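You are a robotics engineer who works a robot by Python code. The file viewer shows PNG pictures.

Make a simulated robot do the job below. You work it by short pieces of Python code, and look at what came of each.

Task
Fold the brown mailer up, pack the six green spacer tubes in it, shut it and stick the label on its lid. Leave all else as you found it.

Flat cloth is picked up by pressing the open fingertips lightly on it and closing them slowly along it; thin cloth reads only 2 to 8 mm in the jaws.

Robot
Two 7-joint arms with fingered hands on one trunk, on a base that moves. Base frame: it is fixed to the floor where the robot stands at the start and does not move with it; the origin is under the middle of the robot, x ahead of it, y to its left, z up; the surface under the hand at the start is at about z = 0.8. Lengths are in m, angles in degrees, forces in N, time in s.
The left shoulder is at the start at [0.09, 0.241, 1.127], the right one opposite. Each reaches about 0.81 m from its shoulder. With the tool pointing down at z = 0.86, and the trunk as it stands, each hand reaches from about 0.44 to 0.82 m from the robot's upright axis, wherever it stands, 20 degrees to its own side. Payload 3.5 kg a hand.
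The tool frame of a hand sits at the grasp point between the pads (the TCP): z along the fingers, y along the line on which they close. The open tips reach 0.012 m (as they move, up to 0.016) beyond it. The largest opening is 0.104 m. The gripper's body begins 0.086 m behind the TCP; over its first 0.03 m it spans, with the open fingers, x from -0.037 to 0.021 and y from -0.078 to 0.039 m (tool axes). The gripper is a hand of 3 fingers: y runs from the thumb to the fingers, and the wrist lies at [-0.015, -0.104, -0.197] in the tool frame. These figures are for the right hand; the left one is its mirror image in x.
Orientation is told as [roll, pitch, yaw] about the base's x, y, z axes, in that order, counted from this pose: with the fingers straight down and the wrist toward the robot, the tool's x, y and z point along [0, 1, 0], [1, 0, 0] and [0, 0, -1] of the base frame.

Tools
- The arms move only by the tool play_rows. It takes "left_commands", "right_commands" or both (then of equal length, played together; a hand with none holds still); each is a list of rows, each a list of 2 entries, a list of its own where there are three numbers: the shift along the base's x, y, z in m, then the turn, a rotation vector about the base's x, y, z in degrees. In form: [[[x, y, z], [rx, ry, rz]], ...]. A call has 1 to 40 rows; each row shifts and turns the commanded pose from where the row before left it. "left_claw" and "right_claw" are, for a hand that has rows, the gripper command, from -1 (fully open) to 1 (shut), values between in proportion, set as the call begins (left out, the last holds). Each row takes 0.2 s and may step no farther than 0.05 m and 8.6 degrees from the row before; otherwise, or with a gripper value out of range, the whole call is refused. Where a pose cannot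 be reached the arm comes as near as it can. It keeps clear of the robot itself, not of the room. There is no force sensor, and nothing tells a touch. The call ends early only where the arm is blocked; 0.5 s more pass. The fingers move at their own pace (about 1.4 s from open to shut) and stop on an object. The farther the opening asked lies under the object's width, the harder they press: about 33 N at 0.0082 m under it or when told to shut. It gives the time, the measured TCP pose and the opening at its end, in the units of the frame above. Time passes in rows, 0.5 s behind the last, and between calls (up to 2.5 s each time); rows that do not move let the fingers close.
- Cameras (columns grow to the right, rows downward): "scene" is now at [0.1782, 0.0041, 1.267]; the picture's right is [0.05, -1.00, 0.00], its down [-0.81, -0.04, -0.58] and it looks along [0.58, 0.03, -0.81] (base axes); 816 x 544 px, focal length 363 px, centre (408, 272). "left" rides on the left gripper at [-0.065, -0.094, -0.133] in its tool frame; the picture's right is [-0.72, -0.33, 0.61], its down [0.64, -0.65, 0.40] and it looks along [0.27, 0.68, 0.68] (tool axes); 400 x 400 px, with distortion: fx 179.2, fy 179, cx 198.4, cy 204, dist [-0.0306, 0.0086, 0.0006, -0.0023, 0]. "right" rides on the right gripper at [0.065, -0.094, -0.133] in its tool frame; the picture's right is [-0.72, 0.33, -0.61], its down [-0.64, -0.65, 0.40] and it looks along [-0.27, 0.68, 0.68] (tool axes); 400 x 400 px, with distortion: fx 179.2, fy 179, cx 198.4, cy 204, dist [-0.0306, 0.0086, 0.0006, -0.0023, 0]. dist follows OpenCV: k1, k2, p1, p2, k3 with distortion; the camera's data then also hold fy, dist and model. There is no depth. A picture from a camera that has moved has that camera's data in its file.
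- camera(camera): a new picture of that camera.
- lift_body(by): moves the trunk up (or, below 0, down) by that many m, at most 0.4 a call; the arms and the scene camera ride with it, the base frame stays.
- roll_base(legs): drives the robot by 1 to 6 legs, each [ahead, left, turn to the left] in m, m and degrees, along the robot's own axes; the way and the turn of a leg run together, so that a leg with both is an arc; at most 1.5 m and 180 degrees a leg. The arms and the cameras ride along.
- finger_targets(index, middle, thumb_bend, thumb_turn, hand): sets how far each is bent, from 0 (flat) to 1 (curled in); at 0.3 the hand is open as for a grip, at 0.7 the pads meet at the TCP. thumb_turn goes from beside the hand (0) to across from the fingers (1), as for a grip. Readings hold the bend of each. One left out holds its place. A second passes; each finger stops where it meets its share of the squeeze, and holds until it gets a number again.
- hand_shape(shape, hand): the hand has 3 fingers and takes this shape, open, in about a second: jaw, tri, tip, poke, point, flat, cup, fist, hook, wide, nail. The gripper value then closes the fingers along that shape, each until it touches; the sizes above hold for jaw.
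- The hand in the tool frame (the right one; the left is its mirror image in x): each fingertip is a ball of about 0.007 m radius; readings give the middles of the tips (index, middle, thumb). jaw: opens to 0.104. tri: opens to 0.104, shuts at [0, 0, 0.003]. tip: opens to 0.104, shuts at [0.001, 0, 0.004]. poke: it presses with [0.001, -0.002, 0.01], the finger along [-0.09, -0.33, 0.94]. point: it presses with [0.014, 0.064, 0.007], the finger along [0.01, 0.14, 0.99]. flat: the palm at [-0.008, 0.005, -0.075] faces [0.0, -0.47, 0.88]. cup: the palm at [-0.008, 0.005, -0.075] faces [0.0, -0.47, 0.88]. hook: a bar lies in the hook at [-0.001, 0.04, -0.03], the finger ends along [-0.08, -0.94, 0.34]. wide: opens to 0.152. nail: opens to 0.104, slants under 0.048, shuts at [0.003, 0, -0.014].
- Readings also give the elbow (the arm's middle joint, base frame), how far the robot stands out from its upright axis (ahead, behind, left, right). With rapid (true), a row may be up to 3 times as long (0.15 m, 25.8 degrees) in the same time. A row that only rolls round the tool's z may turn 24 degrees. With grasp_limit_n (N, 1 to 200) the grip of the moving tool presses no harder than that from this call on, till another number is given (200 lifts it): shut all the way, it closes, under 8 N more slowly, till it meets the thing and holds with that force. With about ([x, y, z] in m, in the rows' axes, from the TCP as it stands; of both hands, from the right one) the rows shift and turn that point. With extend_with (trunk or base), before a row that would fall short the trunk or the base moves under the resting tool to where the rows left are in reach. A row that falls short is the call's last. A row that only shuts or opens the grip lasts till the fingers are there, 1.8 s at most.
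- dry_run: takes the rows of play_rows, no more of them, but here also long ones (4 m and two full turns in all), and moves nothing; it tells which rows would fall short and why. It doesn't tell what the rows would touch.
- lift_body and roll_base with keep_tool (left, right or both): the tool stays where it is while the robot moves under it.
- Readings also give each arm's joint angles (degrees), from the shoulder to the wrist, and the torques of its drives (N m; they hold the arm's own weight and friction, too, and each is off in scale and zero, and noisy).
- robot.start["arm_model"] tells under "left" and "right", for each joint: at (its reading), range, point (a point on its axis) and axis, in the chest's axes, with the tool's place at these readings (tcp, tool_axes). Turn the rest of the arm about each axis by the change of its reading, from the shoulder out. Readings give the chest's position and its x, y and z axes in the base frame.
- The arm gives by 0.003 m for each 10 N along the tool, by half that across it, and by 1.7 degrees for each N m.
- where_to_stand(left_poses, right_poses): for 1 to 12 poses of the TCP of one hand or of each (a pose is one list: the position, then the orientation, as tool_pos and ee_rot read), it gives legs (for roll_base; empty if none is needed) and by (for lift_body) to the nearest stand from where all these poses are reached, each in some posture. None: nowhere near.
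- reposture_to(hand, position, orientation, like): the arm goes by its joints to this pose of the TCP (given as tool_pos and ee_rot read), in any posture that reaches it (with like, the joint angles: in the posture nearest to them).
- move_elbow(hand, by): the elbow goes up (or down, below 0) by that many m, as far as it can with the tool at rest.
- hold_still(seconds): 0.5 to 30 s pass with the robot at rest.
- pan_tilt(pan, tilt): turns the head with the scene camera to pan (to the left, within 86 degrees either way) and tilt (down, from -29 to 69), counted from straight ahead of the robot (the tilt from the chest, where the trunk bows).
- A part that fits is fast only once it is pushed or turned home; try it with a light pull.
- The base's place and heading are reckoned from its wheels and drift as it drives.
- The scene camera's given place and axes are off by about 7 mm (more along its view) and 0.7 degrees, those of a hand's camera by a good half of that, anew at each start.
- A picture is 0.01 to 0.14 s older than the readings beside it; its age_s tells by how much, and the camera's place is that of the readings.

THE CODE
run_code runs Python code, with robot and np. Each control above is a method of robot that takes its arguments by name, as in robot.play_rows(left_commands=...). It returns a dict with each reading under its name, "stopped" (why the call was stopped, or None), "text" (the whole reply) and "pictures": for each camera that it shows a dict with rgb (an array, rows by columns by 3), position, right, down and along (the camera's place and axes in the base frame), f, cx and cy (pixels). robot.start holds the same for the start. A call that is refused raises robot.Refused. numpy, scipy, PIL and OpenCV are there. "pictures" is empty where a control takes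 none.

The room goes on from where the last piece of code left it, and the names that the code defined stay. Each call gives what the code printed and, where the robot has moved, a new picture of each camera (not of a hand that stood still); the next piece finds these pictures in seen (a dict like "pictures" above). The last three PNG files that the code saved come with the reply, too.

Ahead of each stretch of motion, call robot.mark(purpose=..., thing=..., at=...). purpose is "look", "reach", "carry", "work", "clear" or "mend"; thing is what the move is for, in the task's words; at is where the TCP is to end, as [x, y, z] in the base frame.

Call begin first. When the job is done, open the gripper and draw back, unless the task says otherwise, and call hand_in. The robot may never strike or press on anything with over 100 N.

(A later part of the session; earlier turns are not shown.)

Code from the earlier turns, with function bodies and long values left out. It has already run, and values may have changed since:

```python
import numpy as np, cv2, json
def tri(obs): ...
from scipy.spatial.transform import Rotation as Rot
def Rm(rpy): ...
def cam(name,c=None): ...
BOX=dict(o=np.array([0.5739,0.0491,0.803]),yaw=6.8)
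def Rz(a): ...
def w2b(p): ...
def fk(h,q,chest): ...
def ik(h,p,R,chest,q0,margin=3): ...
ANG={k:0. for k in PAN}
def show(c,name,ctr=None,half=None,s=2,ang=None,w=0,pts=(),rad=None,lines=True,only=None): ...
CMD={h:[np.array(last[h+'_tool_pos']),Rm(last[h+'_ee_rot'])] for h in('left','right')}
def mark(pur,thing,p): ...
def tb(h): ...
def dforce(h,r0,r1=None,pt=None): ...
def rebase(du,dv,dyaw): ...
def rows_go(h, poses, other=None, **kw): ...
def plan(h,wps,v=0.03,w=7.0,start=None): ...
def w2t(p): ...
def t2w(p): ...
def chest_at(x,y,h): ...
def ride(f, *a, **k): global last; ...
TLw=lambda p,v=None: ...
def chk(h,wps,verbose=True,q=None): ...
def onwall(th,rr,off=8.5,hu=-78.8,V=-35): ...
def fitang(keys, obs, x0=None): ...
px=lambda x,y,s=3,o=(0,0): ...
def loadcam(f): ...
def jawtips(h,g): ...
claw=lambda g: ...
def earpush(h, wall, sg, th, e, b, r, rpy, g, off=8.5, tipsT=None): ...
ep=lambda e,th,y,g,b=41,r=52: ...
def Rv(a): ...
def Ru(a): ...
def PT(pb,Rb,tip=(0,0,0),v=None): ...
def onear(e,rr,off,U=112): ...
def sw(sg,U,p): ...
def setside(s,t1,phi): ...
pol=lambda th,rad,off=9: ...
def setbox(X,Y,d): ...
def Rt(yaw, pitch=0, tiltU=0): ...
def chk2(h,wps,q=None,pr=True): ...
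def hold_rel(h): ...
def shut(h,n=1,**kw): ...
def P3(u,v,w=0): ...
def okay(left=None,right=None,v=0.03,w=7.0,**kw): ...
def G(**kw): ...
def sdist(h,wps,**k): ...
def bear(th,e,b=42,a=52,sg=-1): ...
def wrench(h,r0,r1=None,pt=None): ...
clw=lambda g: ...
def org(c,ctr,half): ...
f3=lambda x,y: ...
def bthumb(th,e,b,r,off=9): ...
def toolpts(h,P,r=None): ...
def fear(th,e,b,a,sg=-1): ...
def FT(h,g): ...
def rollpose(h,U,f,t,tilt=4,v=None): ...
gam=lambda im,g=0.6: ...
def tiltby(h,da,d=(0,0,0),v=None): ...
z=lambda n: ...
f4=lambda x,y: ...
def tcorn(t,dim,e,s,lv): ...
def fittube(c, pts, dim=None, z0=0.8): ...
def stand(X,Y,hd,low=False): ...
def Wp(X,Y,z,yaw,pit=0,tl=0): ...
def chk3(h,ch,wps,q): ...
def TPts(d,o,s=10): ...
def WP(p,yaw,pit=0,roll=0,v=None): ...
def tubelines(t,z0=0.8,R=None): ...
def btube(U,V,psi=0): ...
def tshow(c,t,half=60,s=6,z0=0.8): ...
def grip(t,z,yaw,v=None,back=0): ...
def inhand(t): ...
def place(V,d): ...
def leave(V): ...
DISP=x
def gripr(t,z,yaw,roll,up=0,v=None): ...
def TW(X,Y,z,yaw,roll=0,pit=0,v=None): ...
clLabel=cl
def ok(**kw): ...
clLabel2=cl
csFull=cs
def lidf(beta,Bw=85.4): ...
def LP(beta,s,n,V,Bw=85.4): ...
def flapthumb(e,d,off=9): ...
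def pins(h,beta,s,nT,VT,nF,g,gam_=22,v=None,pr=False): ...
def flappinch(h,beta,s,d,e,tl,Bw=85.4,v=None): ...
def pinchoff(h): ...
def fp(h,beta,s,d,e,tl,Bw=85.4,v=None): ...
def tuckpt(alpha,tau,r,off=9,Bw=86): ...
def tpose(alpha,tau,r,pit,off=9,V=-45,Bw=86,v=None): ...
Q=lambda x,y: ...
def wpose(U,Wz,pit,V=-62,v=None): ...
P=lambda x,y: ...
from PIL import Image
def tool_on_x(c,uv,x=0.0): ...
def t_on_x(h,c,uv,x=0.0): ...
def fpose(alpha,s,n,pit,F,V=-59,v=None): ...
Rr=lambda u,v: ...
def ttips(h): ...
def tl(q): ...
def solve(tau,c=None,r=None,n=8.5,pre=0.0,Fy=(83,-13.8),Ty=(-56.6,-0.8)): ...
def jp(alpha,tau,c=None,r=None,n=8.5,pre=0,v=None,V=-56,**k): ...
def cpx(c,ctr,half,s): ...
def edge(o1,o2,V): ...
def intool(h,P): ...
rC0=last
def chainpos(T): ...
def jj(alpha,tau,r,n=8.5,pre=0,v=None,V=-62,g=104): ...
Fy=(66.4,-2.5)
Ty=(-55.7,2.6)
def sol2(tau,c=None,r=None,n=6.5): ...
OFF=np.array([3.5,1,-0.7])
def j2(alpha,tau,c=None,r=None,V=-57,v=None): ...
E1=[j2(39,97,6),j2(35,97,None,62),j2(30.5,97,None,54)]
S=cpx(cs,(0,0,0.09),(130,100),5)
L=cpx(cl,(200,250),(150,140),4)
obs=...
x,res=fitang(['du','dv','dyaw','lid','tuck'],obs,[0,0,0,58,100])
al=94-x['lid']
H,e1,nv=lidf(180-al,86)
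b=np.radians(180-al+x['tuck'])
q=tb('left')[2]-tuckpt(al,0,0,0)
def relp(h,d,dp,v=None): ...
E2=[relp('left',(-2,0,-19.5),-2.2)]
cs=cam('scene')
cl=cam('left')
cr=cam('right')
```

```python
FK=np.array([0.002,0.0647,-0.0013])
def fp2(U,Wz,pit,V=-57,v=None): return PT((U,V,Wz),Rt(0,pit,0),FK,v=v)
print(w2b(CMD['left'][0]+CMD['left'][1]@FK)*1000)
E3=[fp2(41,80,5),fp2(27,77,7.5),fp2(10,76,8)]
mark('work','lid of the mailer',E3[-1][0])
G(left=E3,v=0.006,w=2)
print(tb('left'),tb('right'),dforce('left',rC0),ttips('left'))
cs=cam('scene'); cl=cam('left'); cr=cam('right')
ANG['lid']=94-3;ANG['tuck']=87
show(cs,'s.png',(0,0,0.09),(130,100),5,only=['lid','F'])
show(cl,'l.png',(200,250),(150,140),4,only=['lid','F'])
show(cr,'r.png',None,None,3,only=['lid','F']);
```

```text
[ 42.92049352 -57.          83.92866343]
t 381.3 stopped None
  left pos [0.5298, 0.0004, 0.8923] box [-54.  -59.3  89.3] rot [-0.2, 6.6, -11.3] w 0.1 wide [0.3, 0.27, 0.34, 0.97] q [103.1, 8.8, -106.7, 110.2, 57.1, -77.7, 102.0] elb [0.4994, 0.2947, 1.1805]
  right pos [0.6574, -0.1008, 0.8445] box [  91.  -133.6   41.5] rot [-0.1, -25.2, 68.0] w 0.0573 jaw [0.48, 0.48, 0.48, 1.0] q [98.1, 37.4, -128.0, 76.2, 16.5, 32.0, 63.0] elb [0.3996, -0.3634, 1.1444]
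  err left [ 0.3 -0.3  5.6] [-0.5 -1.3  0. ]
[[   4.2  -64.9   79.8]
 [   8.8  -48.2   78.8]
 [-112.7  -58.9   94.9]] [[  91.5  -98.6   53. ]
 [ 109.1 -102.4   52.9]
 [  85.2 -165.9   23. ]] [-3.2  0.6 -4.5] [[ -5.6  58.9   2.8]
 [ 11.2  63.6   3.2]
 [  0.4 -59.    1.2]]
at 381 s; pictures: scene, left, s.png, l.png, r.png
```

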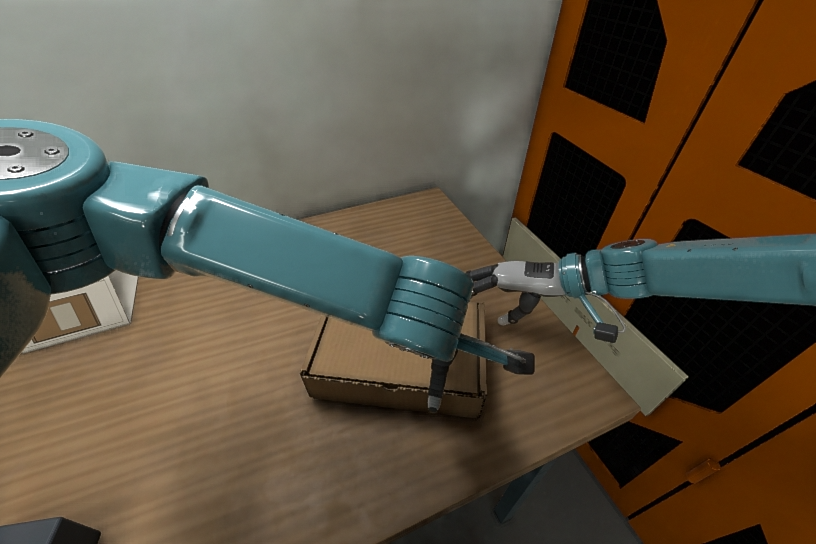

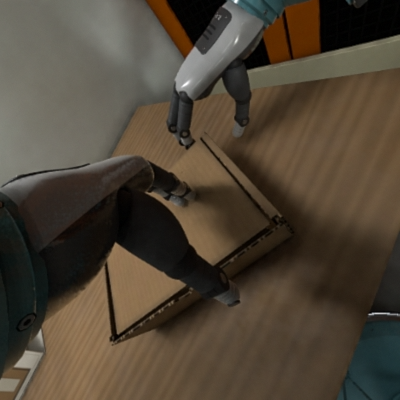

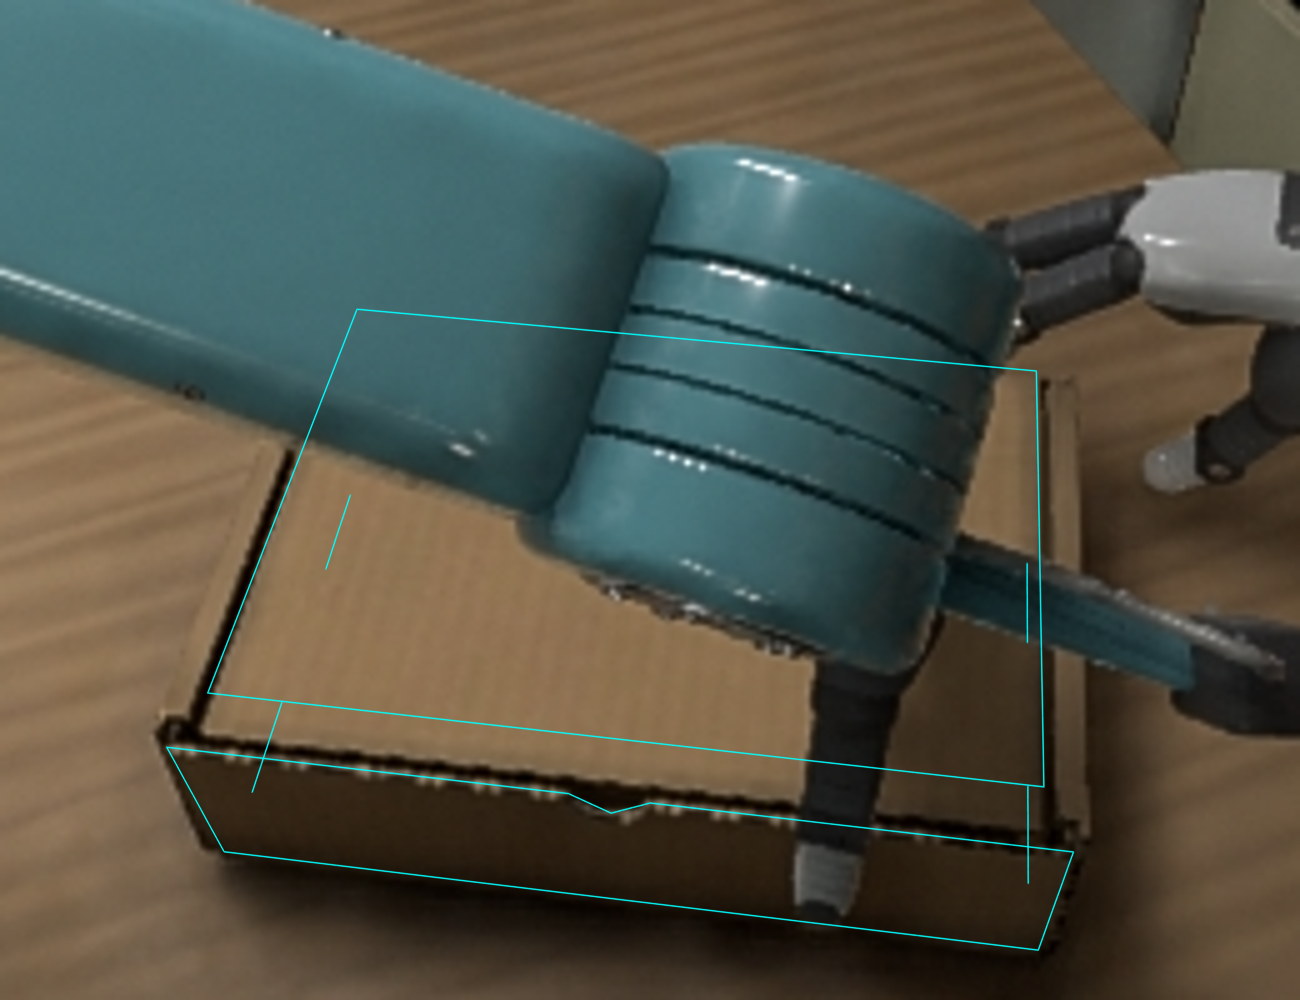

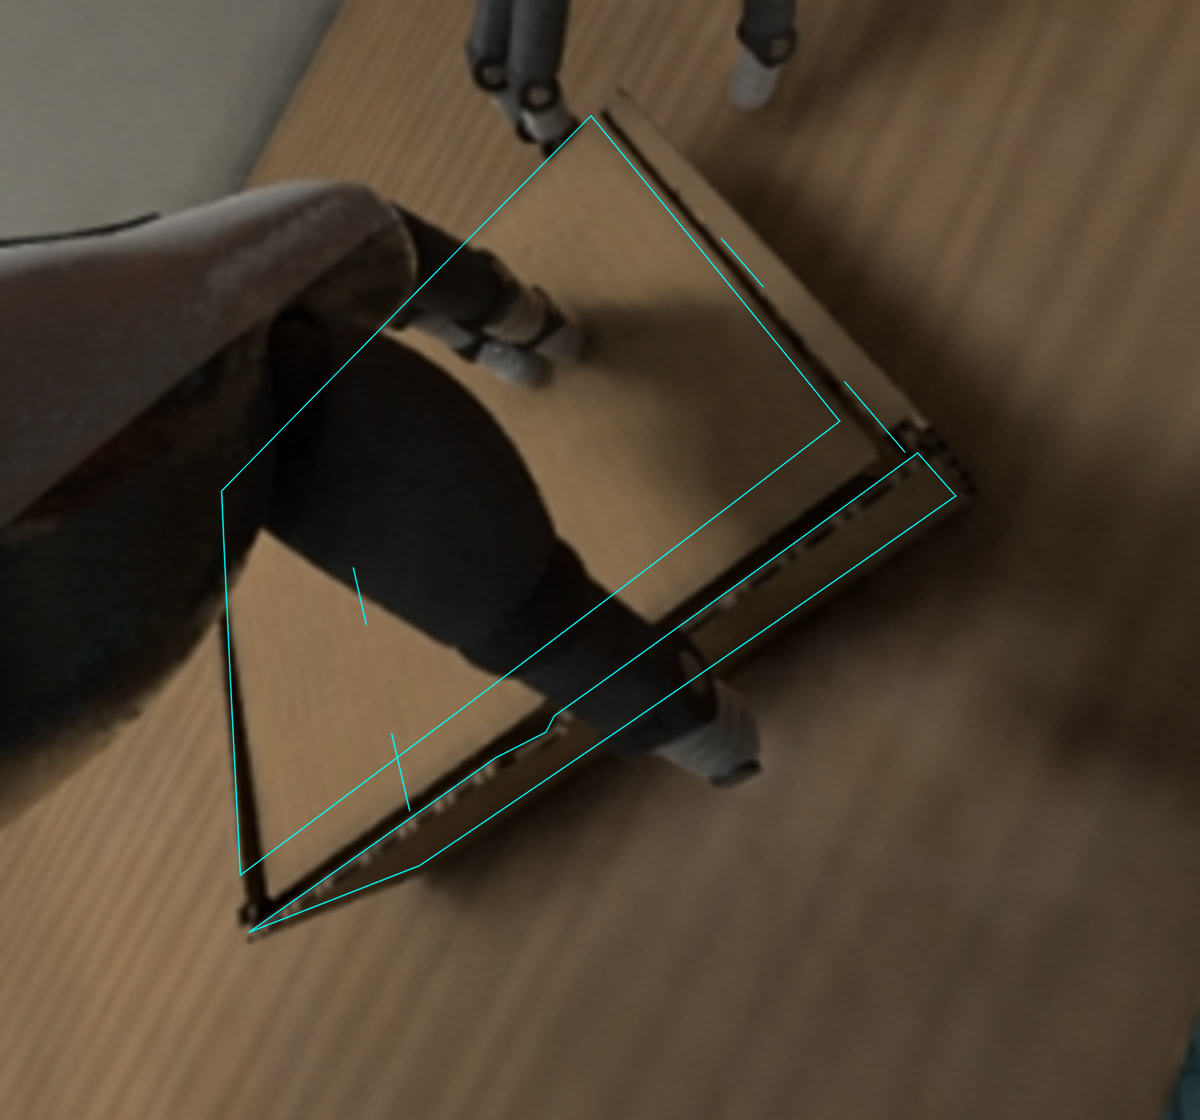

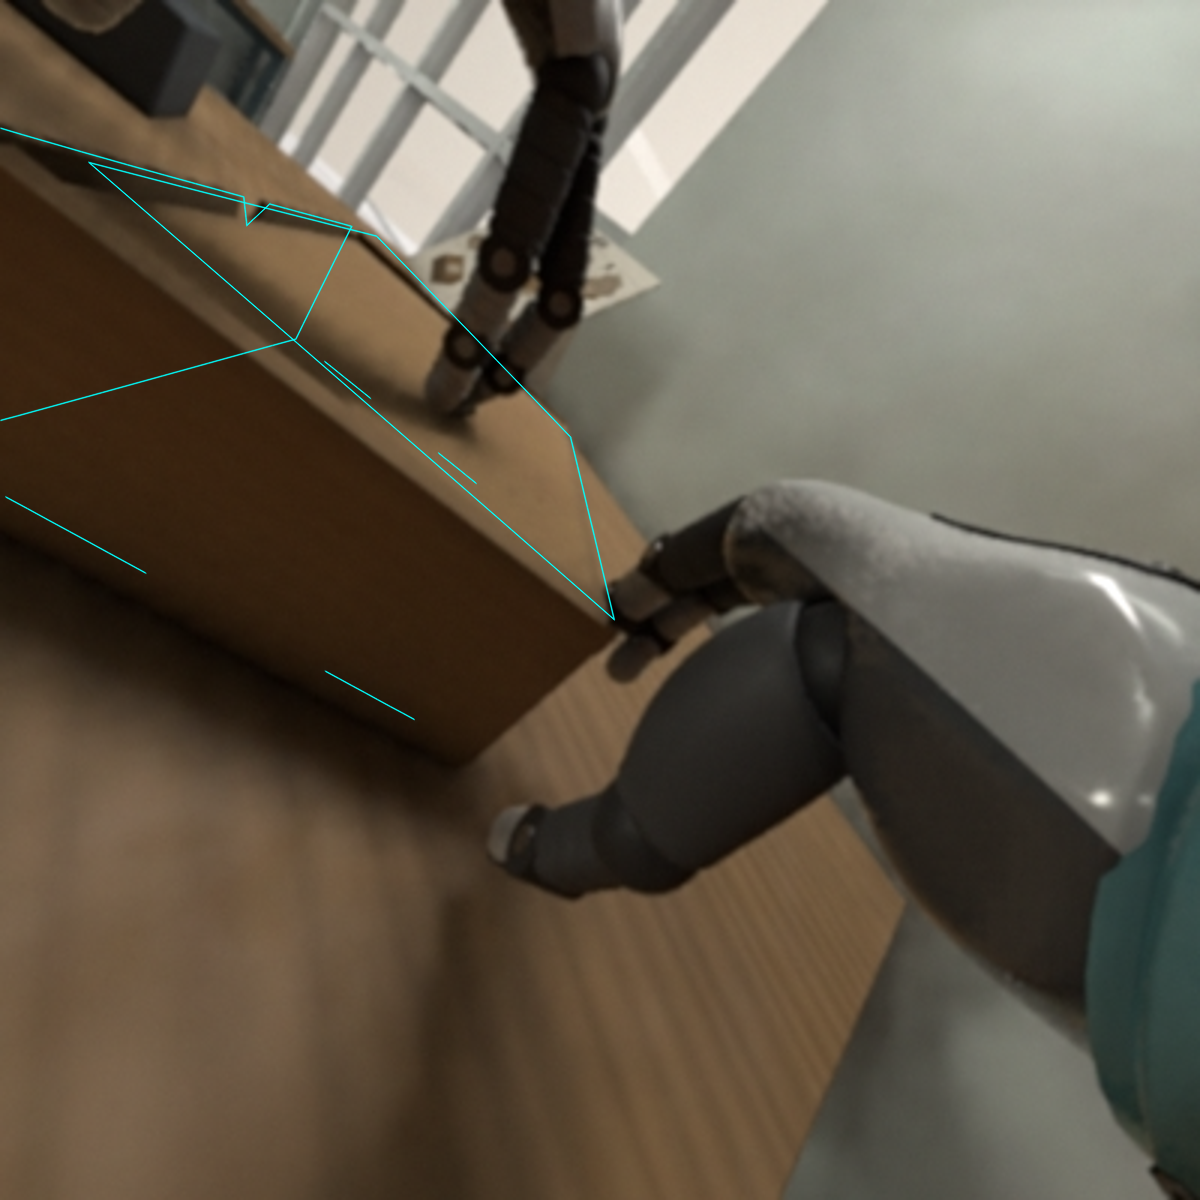

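```python
S=cpx(cs,(0,0,0.09),(130,100),5);L=cpx(cl,(200,250),(150,140),4)
obs=[(cs,'F',(-151.7,122.3,0),S(168,750)),(cs,'F',(-151.7,-122.3,0),S(1075,850)),(cs,'F',(-142,0,0),S(612,815)),
(cs,'lid',(305.7,114,0),S(203,737)),(cs,'lid',(305.7,-114,0),S(1043,825)),(cs,'lid',(151.7,-114,0),S(1040,383)),
(cl,'F',(-151.7,122.3,0),L(250,938)),(cl,'F',(-151.7,-122.3,0),L(925,460)),(cl,'lid',(305.7,-114,0),L(880,458)),(cl,'lid',(305.7,114,0),L(265,908)),(cl,'lid',(151.7,-114,0),L(600,117))]
x,res=fitang(['du','dv','dyaw','lid','B'],obs,[0,0,0,94,86]);print(x,180-x['B']-x['lid'],res.reshape(-1,2).tolist())
for nm,a,b in [('lidFL',S(203,737),L(265,908)),('lidFR',S(1043,825),L(880,458)),('wallL',S(168,750),L(250,938)),('wallR',S(1075,850),L(925,460)),('lidBR',S(1040,383),L(600,117))]:
    p,e=tri([(cs,*a),(cl,*b)]);print(nm,(w2b(p)*1000).round(1),e)
```

```text
{'du': np.float64(-1.5), 'dv': np.float64(-0.7), 'dyaw': np.float64(0.1), 'lid': np.float64(87.4), 'B': np.float64(92.0)} 0.5999999999999943 [[-0.2, 0.5], [0.3, 1.2], [0.2, 0.6], [0.1, -0.2], [0.1, 1.2], [-0.5, 1.6], [0.2, -0.3], [-0.2, -1.4], [-1.2, -0.4], [-0.1, -1.2], [0.3, 2.2]]
lidFL [-80.5 113.   71.6] [array([-0. ,  0.3]), array([-0.2, -0.3])]
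lidFR [ -80.8 -114.8   75.7] [array([0.6, 0.7]), array([-1.4, -0.2])]
wallL [-85.6 121.   72.1] [array([-0. ,  0.3]), array([-0.2, -0.2])]
wallR [ -88.7 -122.    80.3] [array([0.4, 0.4]), array([-0.9,  0. ])]
lidBR [  79.1 -115.8   69.5] [array([ 0.3, -0.1]), array([-0.1,  0.3])]
at 381 s; pictures: none, as the robot has not moved
```

```python
rebase(-1.5,-0.7,0.1);ANG['lid']=87.4;ANG['B']=92;ANG['tuck']=90
Image.fromarray(gam(clLabel['rgb'])).resize((1200,1200),Image.LANCZOS).save('l.png')
Image.fromarray(csFull['rgb']).resize((1632,1088),Image.LANCZOS).save('s.png')
print(DISP, clLabel['position'])
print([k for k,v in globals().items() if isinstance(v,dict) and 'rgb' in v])
```

```text
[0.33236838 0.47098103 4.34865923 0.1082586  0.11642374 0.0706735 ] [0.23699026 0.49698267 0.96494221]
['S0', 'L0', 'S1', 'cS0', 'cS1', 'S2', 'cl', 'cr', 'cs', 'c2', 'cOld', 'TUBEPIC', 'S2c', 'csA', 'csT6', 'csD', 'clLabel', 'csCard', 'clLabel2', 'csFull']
at 381 s; pictures: l.png, s.png
```

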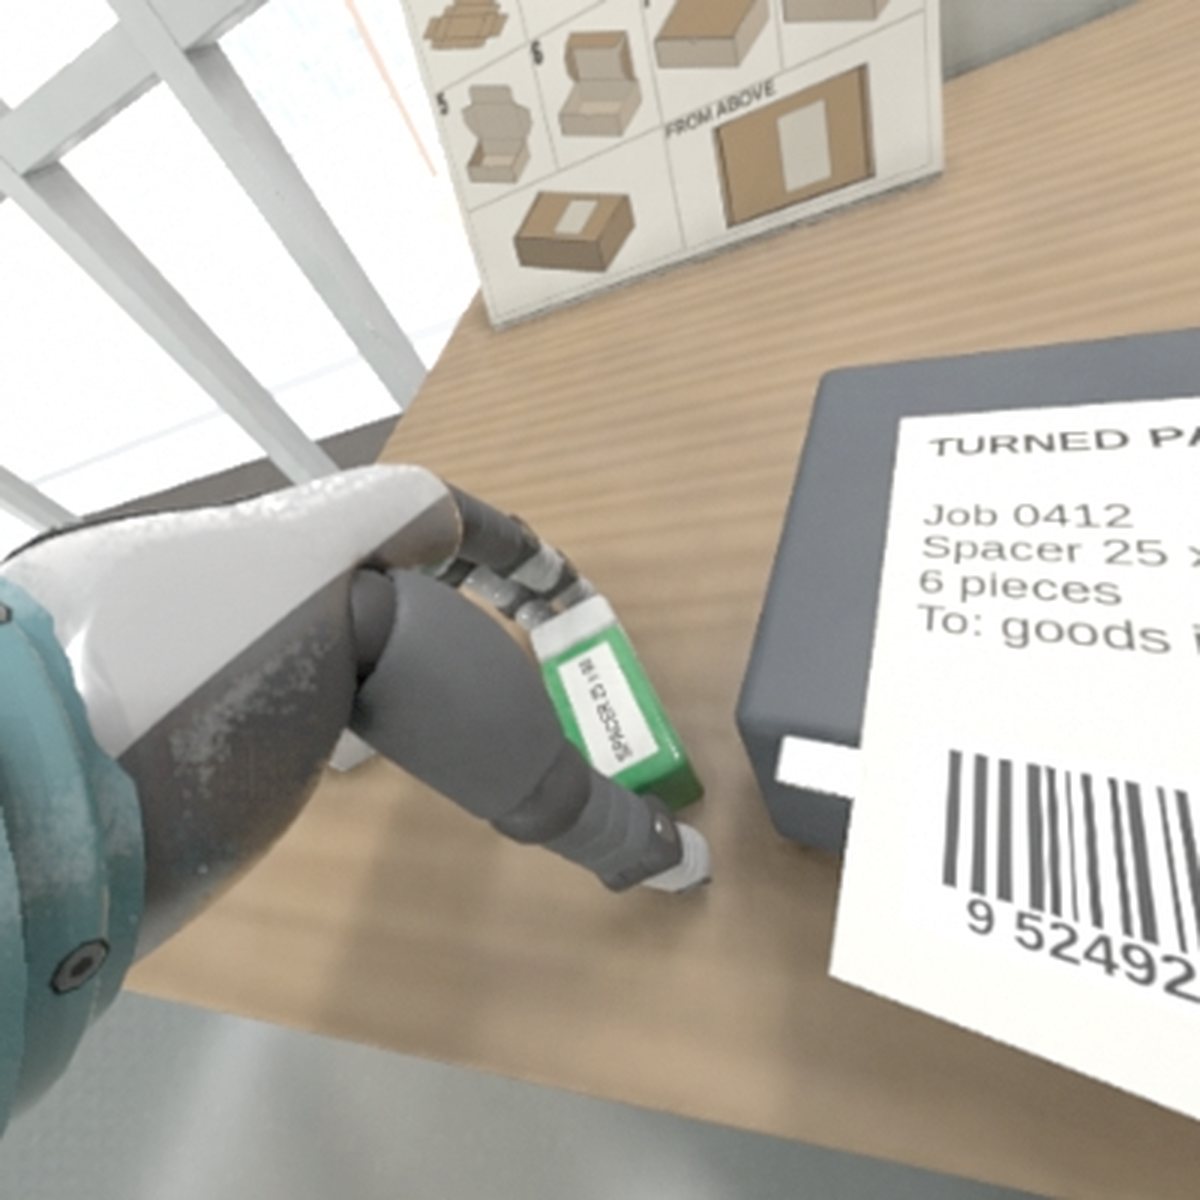

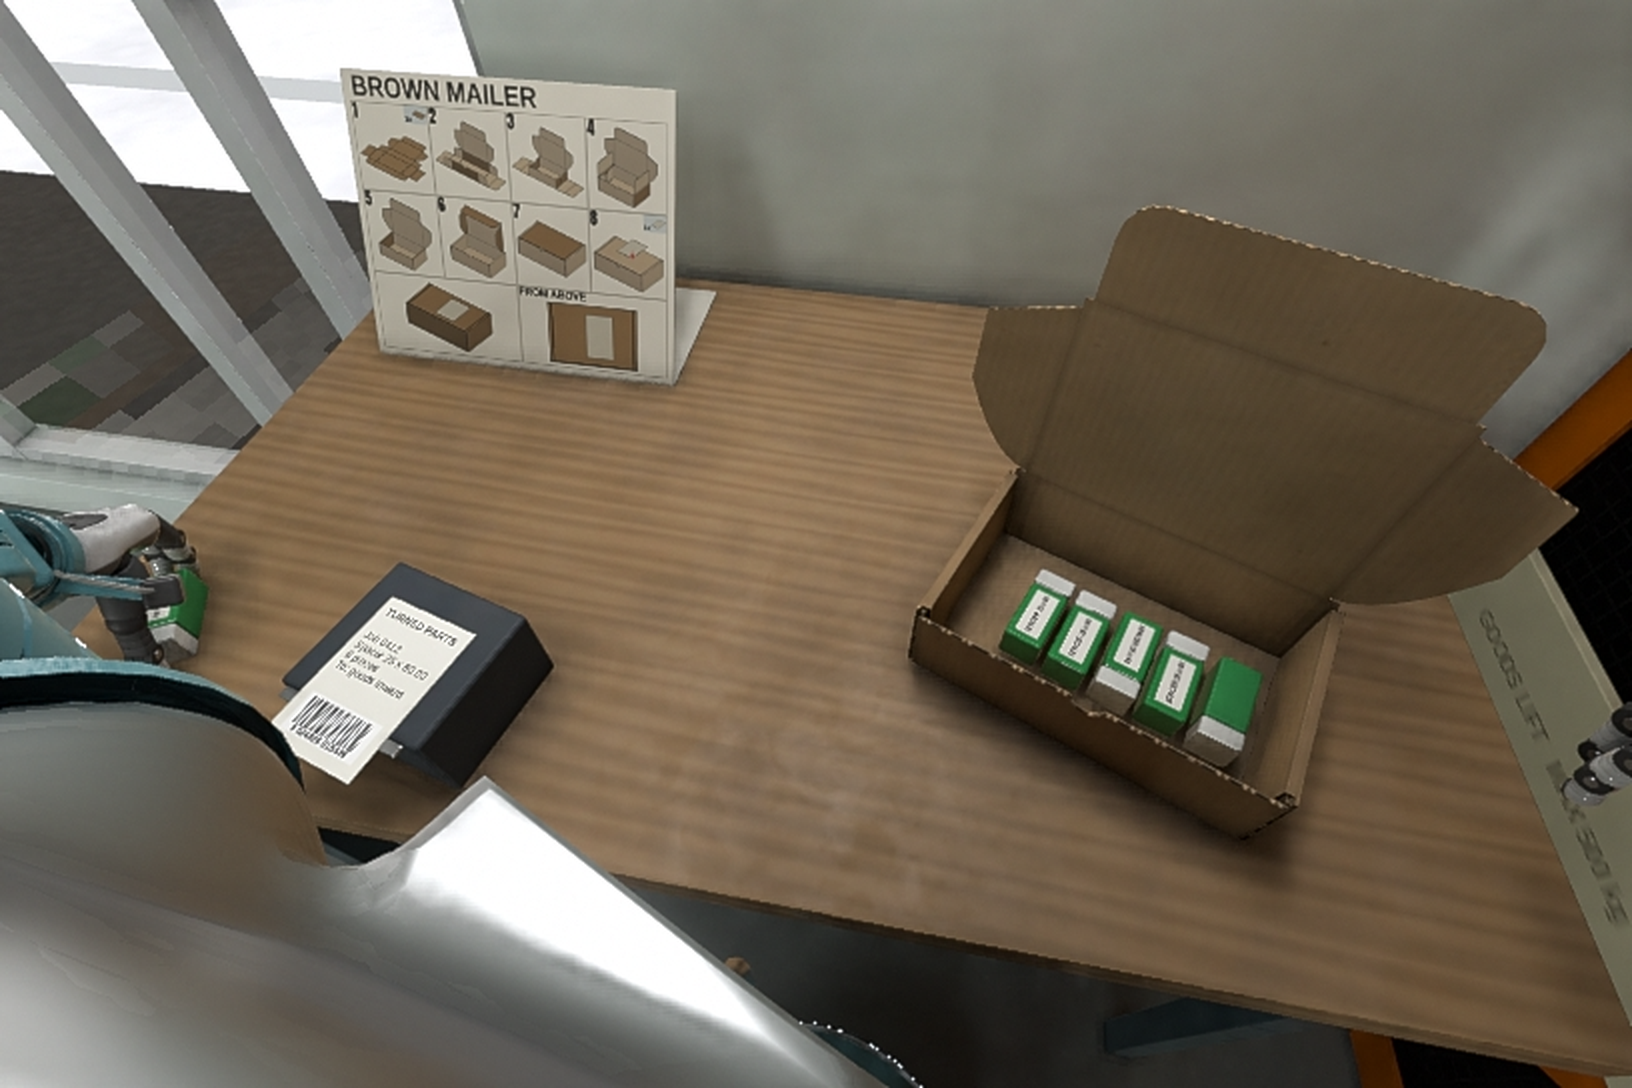

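```python
E4=[fp2(-20,76.5,8,V=-50),fp2(-50,75,8,V=-42)]
mark('work','lid of the mailer',E4[-1][0])
G(left=E4,v=0.015,w=2)
print(tb('left'),dforce('left',rC0))
csP=cam('scene'); clP=cam('left'); crP=cam('right')
E5=[fp2(-55,88,6,V=-40,v=0.007),fp2(-70,125,0,V=-20,v=0.025)]
mark('clear','lid of the mailer',E5[-1][0])
G(left=E5,w=4)
print(tb('left'),dforce('left',rC0))
cs=cam('scene'); cl=cam('left'); cr=cam('right')
show(cs,'s.png',(0,0,0.09),(130,100),5,only=['lid','F'])
show(crP,'l.png',None,None,3,only=['lid','F'])
show(cr,'r.png',None,None,3,only=['lid','F']);
```

```text
t 382.8 stopped None
  left pos [0.4716, 0.0265, 0.8893] box [-114.7  -44.2   86.3] rot [-0.3, 6.6, -11.4] w 0.1047 wide [0.31, 0.31, 0.34, 0.97] q [102.3, 10.8, -107.1, 124.4, 53.9, -84.8, 112.3] elb [0.4985, 0.3037, 1.1752]
  right pos [0.6574, -0.101, 0.8442] box [  92.3 -133.2   41.2] rot [-0.1, -25.2, 67.9] w 0.0573 jaw [0.48, 0.48, 0.48, 1.0] q [98.1, 37.4, -128.0, 76.1, 16.6, 32.0, 63.0] elb [0.3996, -0.3634, 1.1444]
  err left [-0.5 -0.2  3.6] [-0.6 -1.3 -0.2]
[[ -58.1  -50.6   76.6]
 [ -57.8  -34.7   75.6]
 [-174.1  -45.    92.2]] [-2.4  1.5 -7.6]
t 384.0 stopped None
  left pos [0.4538, 0.0512, 0.9274] box [-137.   -23.5  124.4] rot [-0.4, -0.1, -11.3] w 0.1055 wide [0.31, 0.3, 0.34, 0.97] q [107.2, 12.7, -106.0, 136.6, 52.2, -92.5, 120.4] elb [0.4951, 0.3148, 1.2023]
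  right pos [0.6577, -0.101, 0.8441] box [  92.6 -133.2   41.1] rot [-0.1, -25.2, 67.9] w 0.0573 jaw [0.48, 0.48, 0.48, 1.0] q [98.1, 37.4, -128.0, 76.1, 16.6, 32.0, 63.0] elb [0.3996, -0.3634, 1.1444]
  err left [-2.3 -1.5  0.7] [-0.4 -0.  -0.1]
[[ -79.6  -29.7  121.3]
 [ -77.   -12.1  120.3]
 [-196.6  -24.4  123.3]] [ 2.3 -0.5  2.2]
at 384 s; pictures: scene, left, s.png, l.png, r.png
```

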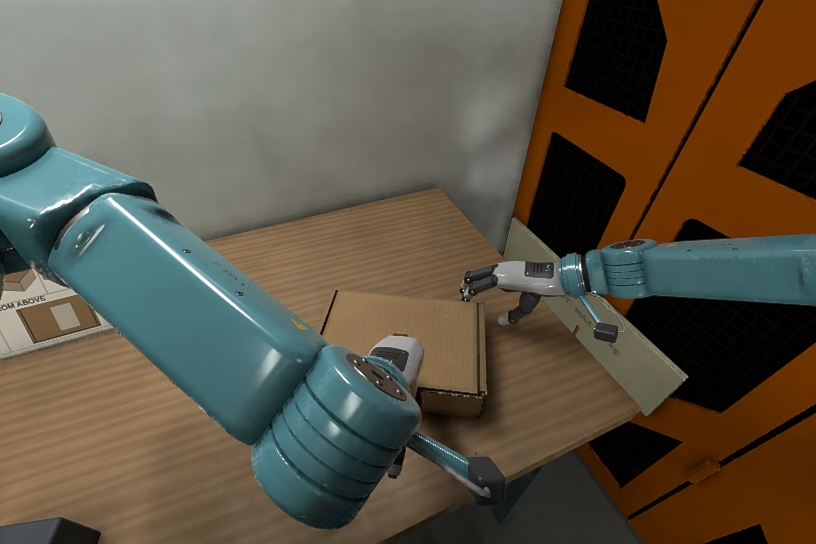

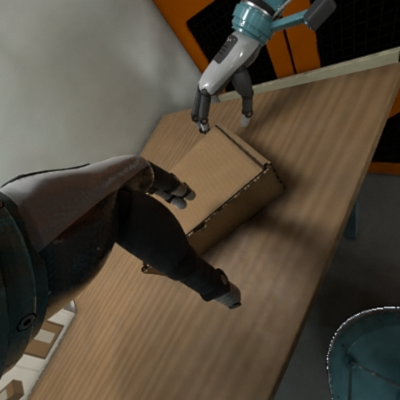

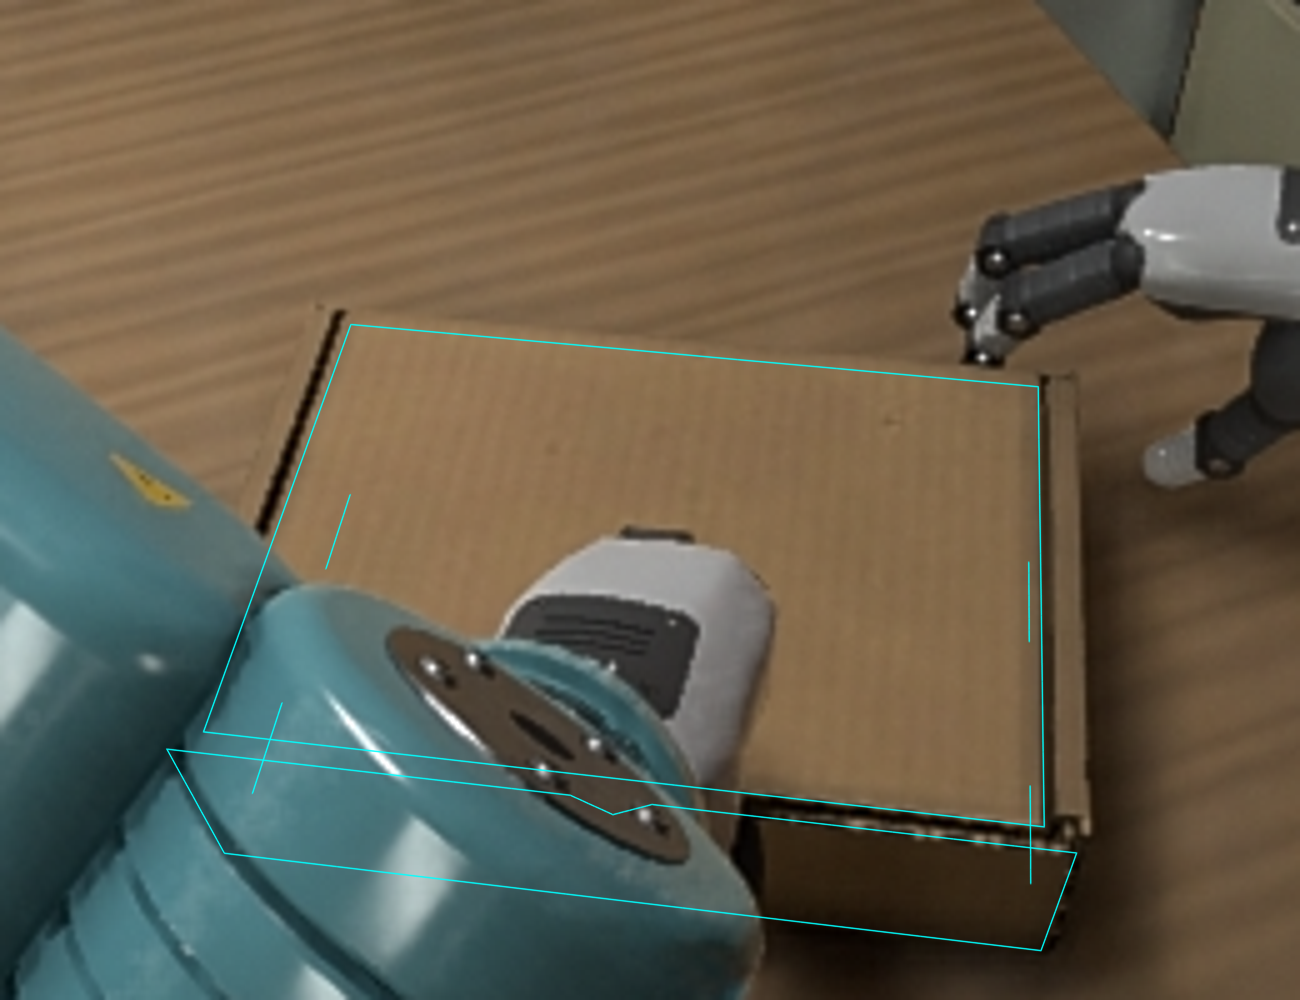

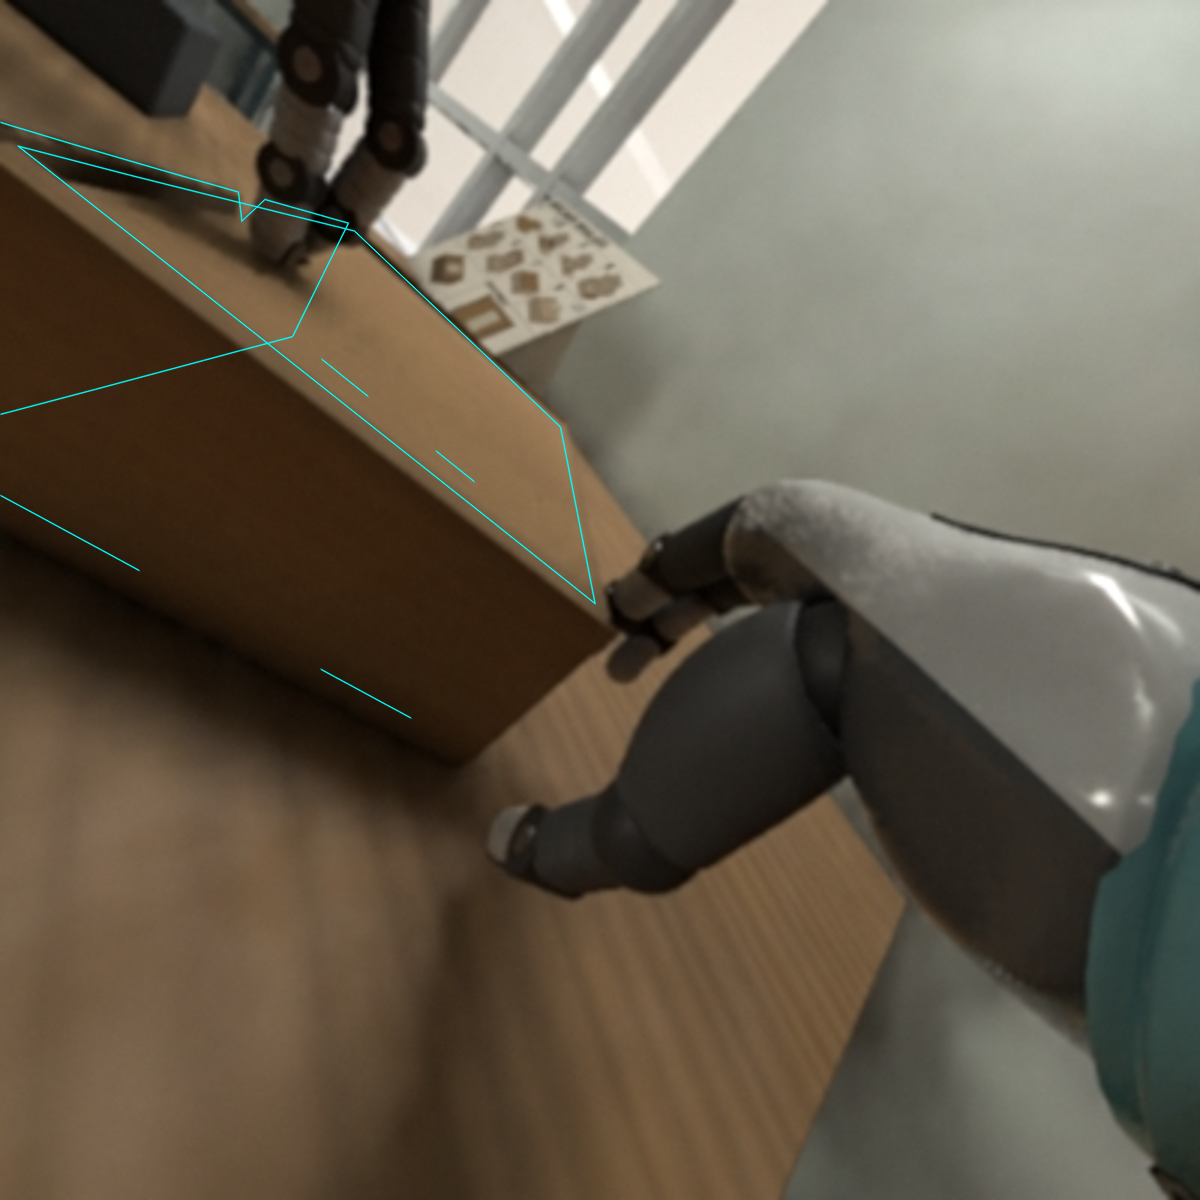

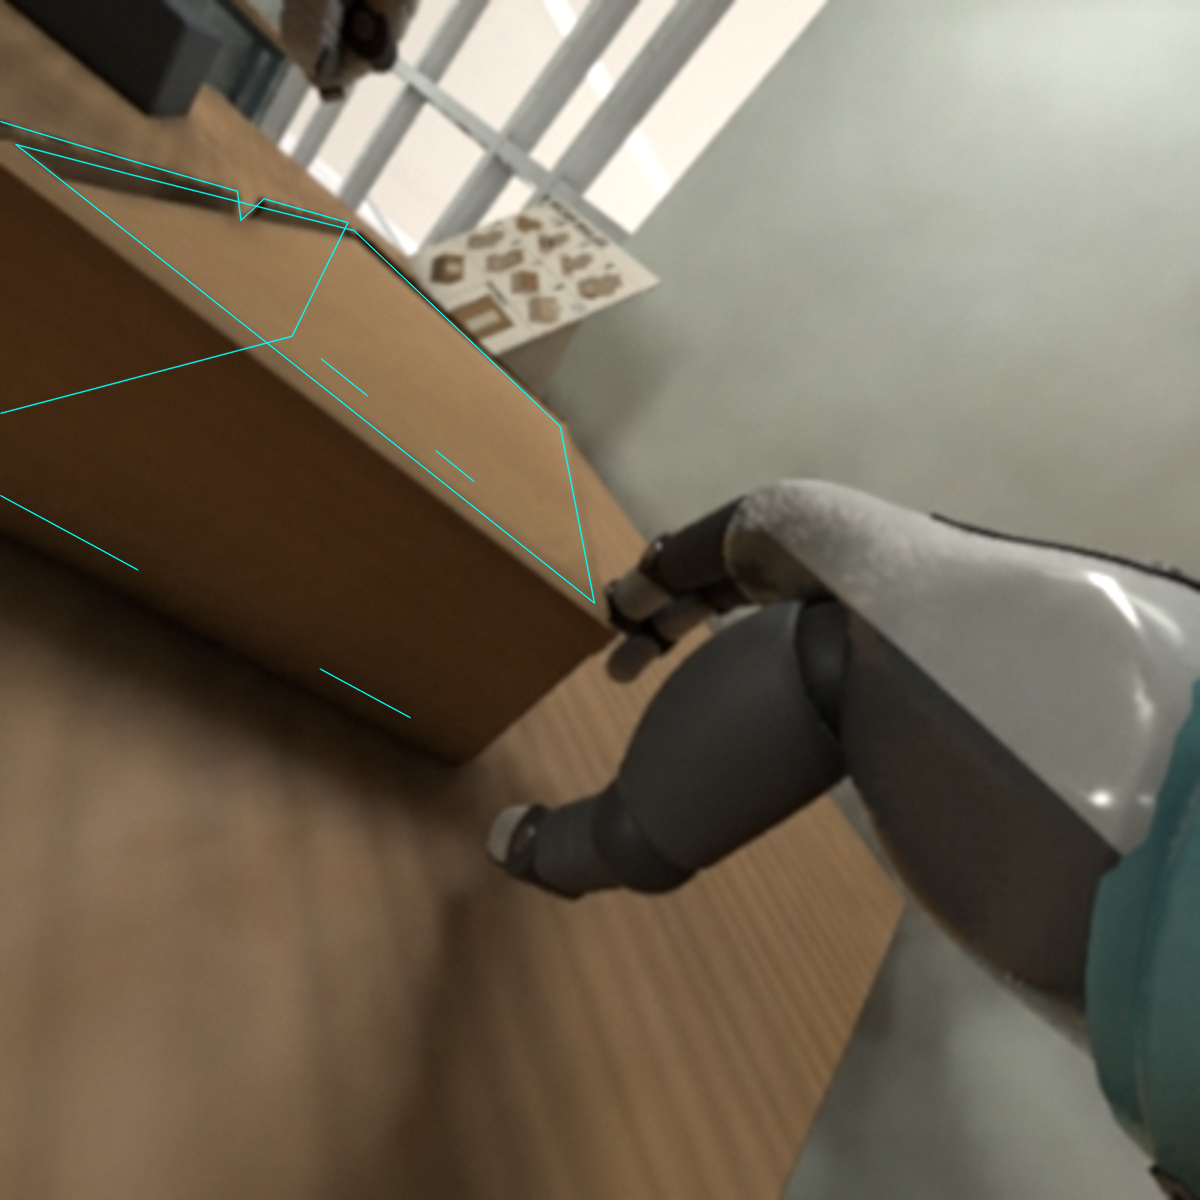

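```python
Image.fromarray(gam(clLabel2['rgb'])).resize((1200,1200),Image.LANCZOS).save('l.png')
print(clLabel2['position'])
```

```text
[0.27259051 0.57582658 0.93534154]
at 384 s; pictures: l.png
```

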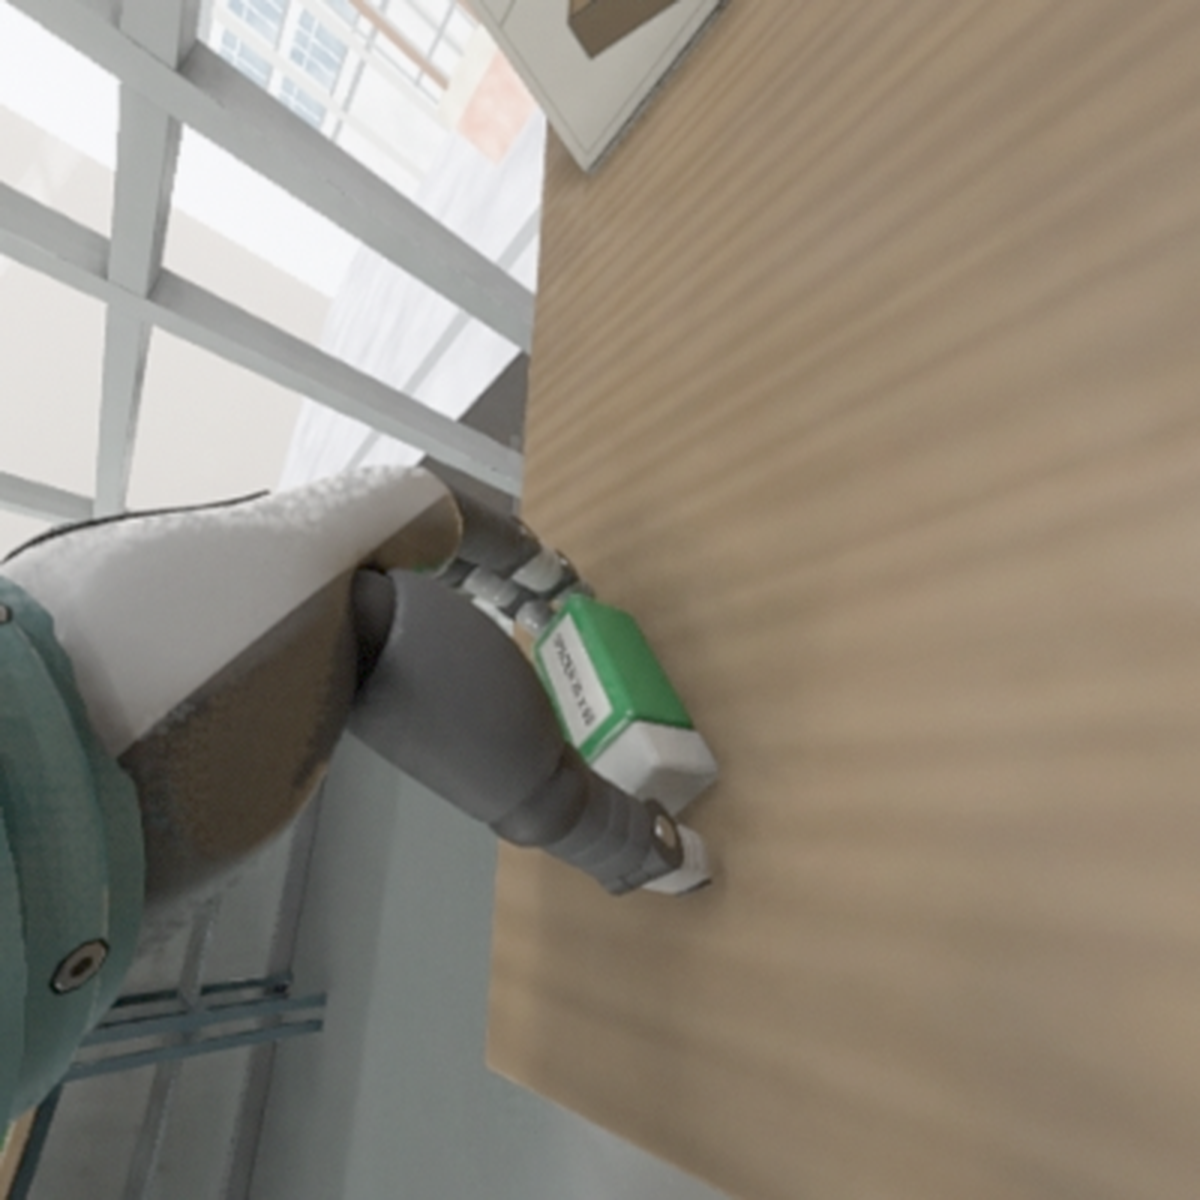

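```python
LH=4.3;LF=t2w([0.015,0.8045,0]);LF[2]=0.872
ex=Rz(LH)[:,0]
PICK=WP(LF+0.014*ex,LH,-88);PRE=WP(LF-0.045*ex,LH,-88)
PLACE=PT((-43,-18,106),Rt(0,-70))
PRESS=PT((48,-18,80),Rt(50,-25),(0,0.007,0.004))
PRESS2=PT((-48,10,80),Rt(50,-25),(0,0.007,0.004))
print(PICK[0],PLACE[0],PRESS[0])
def chw(x,y,hd,z=1.17):
    cp=np.array([np.interp(z,[1.0,1.131,1.17],[0.10,0.068,0.055]),0,z]);pit=np.interp(z,[1.0,1.131,1.17],[18,11.3,9.1])
    return np.array([x,y,0])+Rz(hd)@cp, Rz(hd)@Rot.from_euler('y',pit,degrees=True).as_matrix()
def dsw(h,ch,x):
    S=fk(h,np.zeros(7)+10,ch)[2][1];off=np.array([-0.015 if h=='right' else 0.015,-0.104,-0.197]);return np.linalg.norm(x[0]+x[1]@off-S)
qs=[np.array([20,20,-20,90,30,-50,30.]),np.array([60,30,-60,100,60,-60,90.]),np.array([20,20,-20,90,-150,50,-150.])]
for st in [(-0.08,0.076,-4),(-0.12,0.08,-4),(-0.17,0.083,-4),(-0.06,0.08,10),(-0.08,0.15,0),(-0.05,0.15,0)]:
    ch=chw(*st);print(st,[round(dsw('left',ch,x),3) for x in (PRE,PICK,PLACE)],[round(dsw('right',ch,x),3) for x in (PRESS,PRESS2)])
    for x in (PICK,PLACE):
        for q in qs[:2]:
            qq,e=ik('left',x[0],x[1],ch,q);print('    ',qq.round(),round(e,1),fk('left',qq,ch)[2][3].round(2))
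def pose6(x):
    # invert Rm
    R0=Rm([0,0,0]);return list(np.round(x[0],4))+list(Rot.from_matrix(x[1]@R0.T).as_euler('xyz',degrees=True).round(2))
print(pose6(PICK),pose6(PLACE))
print(robot.where_to_stand(left_poses=[pose6(x) for x in (PRE,PICK,PLACE)],right_poses=[pose6(PRESS),pose6(PRESS2)])['text'])
```

```text
[0.25921385 0.46553565 0.872     ] [0.54708086 0.03831402 0.909     ] [0.63008609 0.01560416 0.8836669 ]
(-0.08, 0.076, -4) [np.float64(0.42), np.float64(0.424), np.float64(0.483)] [np.float64(0.548), np.float64(0.472)]
     [-33.  11.  20.  98.  13.  65.  12.] 0.0 [-0.16  0.39  0.93]
     [  -4.   67.  -66.   98. -105. -112.  147.] 0.0 [0.01 0.58 1.03]
     [ 35.   7. -53.  80. -89. -45. 107.] 0.0 [0.16 0.31 0.9 ]
     [ 61.  15. -93.  80. -61. -73. 115.] 0.0 [0.25 0.34 0.98]
(-0.12, 0.08, -4) [np.float64(0.419), np.float64(0.429), np.float64(0.512)] [np.float64(0.585), np.float64(0.508)]
     [-27.  12.  18.  97.  13.  60.  10.] 0.0 [-0.17  0.4   0.91]
     [  14.   67.  -82.   97.  -98. -112.  146.] 0.0 [0.01 0.58 1.02]
     [ 26. -20. -10.  69.  11.  19. -28.] 0.0 [0.07 0.2  0.91]
     [ 60.  11. -88.  69. -64. -65. 120.] 0.0 [0.21 0.33 0.98]
(-0.17, 0.083, -4) [np.float64(0.425), np.float64(0.441), np.float64(0.55)] [np.float64(0.633), np.float64(0.555)]
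     [-19.  14.  16.  93.  14.  56.   8.] 0.0 [-0.19  0.41  0.9 ]
     [  34.   65. -100.   93.  -89. -112.  148.] 0.0 [0.   0.57 1.03]
     [ 39. -19.  -7.  50.  11.  25. -25.] 0.0 [0.08 0.2  0.94]
     [ 68.   3. -98.  50. -58. -62. 133.] 0.0 [0.18 0.29 1.01]
(-0.06, 0.08, 10) [np.float64(0.414), np.float64(0.424), np.float64(0.518)] [np.float64(0.471), np.float64(0.395)]
     [-24.  18.   6.  98.  11.  60.   9.] 0.0 [-0.18  0.4   0.91]
     [  39.   62. -109.   98. -100. -110.  144.] 0.0 [0.   0.59 1.02]
     [ 25. -20. -34.  66.  37.  24. -47.] 0.0 [0.09 0.23 0.91]
     [  65.   -4. -103.   66.  -58.  -69.  122.] 0.0 [0.22 0.32 0.99]
(-0.08, 0.15, 0) [np.float64(0.398), np.float64(0.404), np.float64(0.533)] [np.float64(0.528), np.float64(0.444)]
     [-32.   8.   8. 104.  10.  61.   2.] 0.0 [-0.18  0.43  0.92]
     [  18.   60.  -89.  104. -106. -111.  132.] 0.1 [0.02 0.64 0.99]
     [ 45.  -8. -65.  59. -89. -52. 113.] 0.0 [0.18 0.32 0.93]
     [  64.   -6. -100.   59.  -56.  -72.  120.] 0.0 [0.24 0.33 0.99]
(-0.05, 0.15, 0) [np.float64(0.399), np.float64(0.4), np.float64(0.515)] [np.float64(0.499), np.float64(0.416)]
     [-36.   7.   8. 105.  10.  65.   3.] 0.0 [-0.17  0.43  0.94]
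     [  -2.   59.  -70.  105. -114. -106.  134.] 0.1 [0.   0.64 0.99]
     [ 38.  -7. -61.  67. -93. -50. 107.] 0.0 [0.18 0.33 0.91]
     [  65.   -4. -105.   67.  -52.  -79.  117.] 0.0 [0.27 0.34 1.  ]
[np.float64(0.2592), np.float64(0.4655), np.float64(0.872), np.float64(-0.0), np.float64(-88.0), np.float64(4.3)] [np.float64(0.5471), np.float64(0.0383), np.float64(0.909), np.float64(-0.0), np.float64(-70.0), np.float64(-11.2)]
legs: []
by: 0.0
at 384 s; pictures: scene
```

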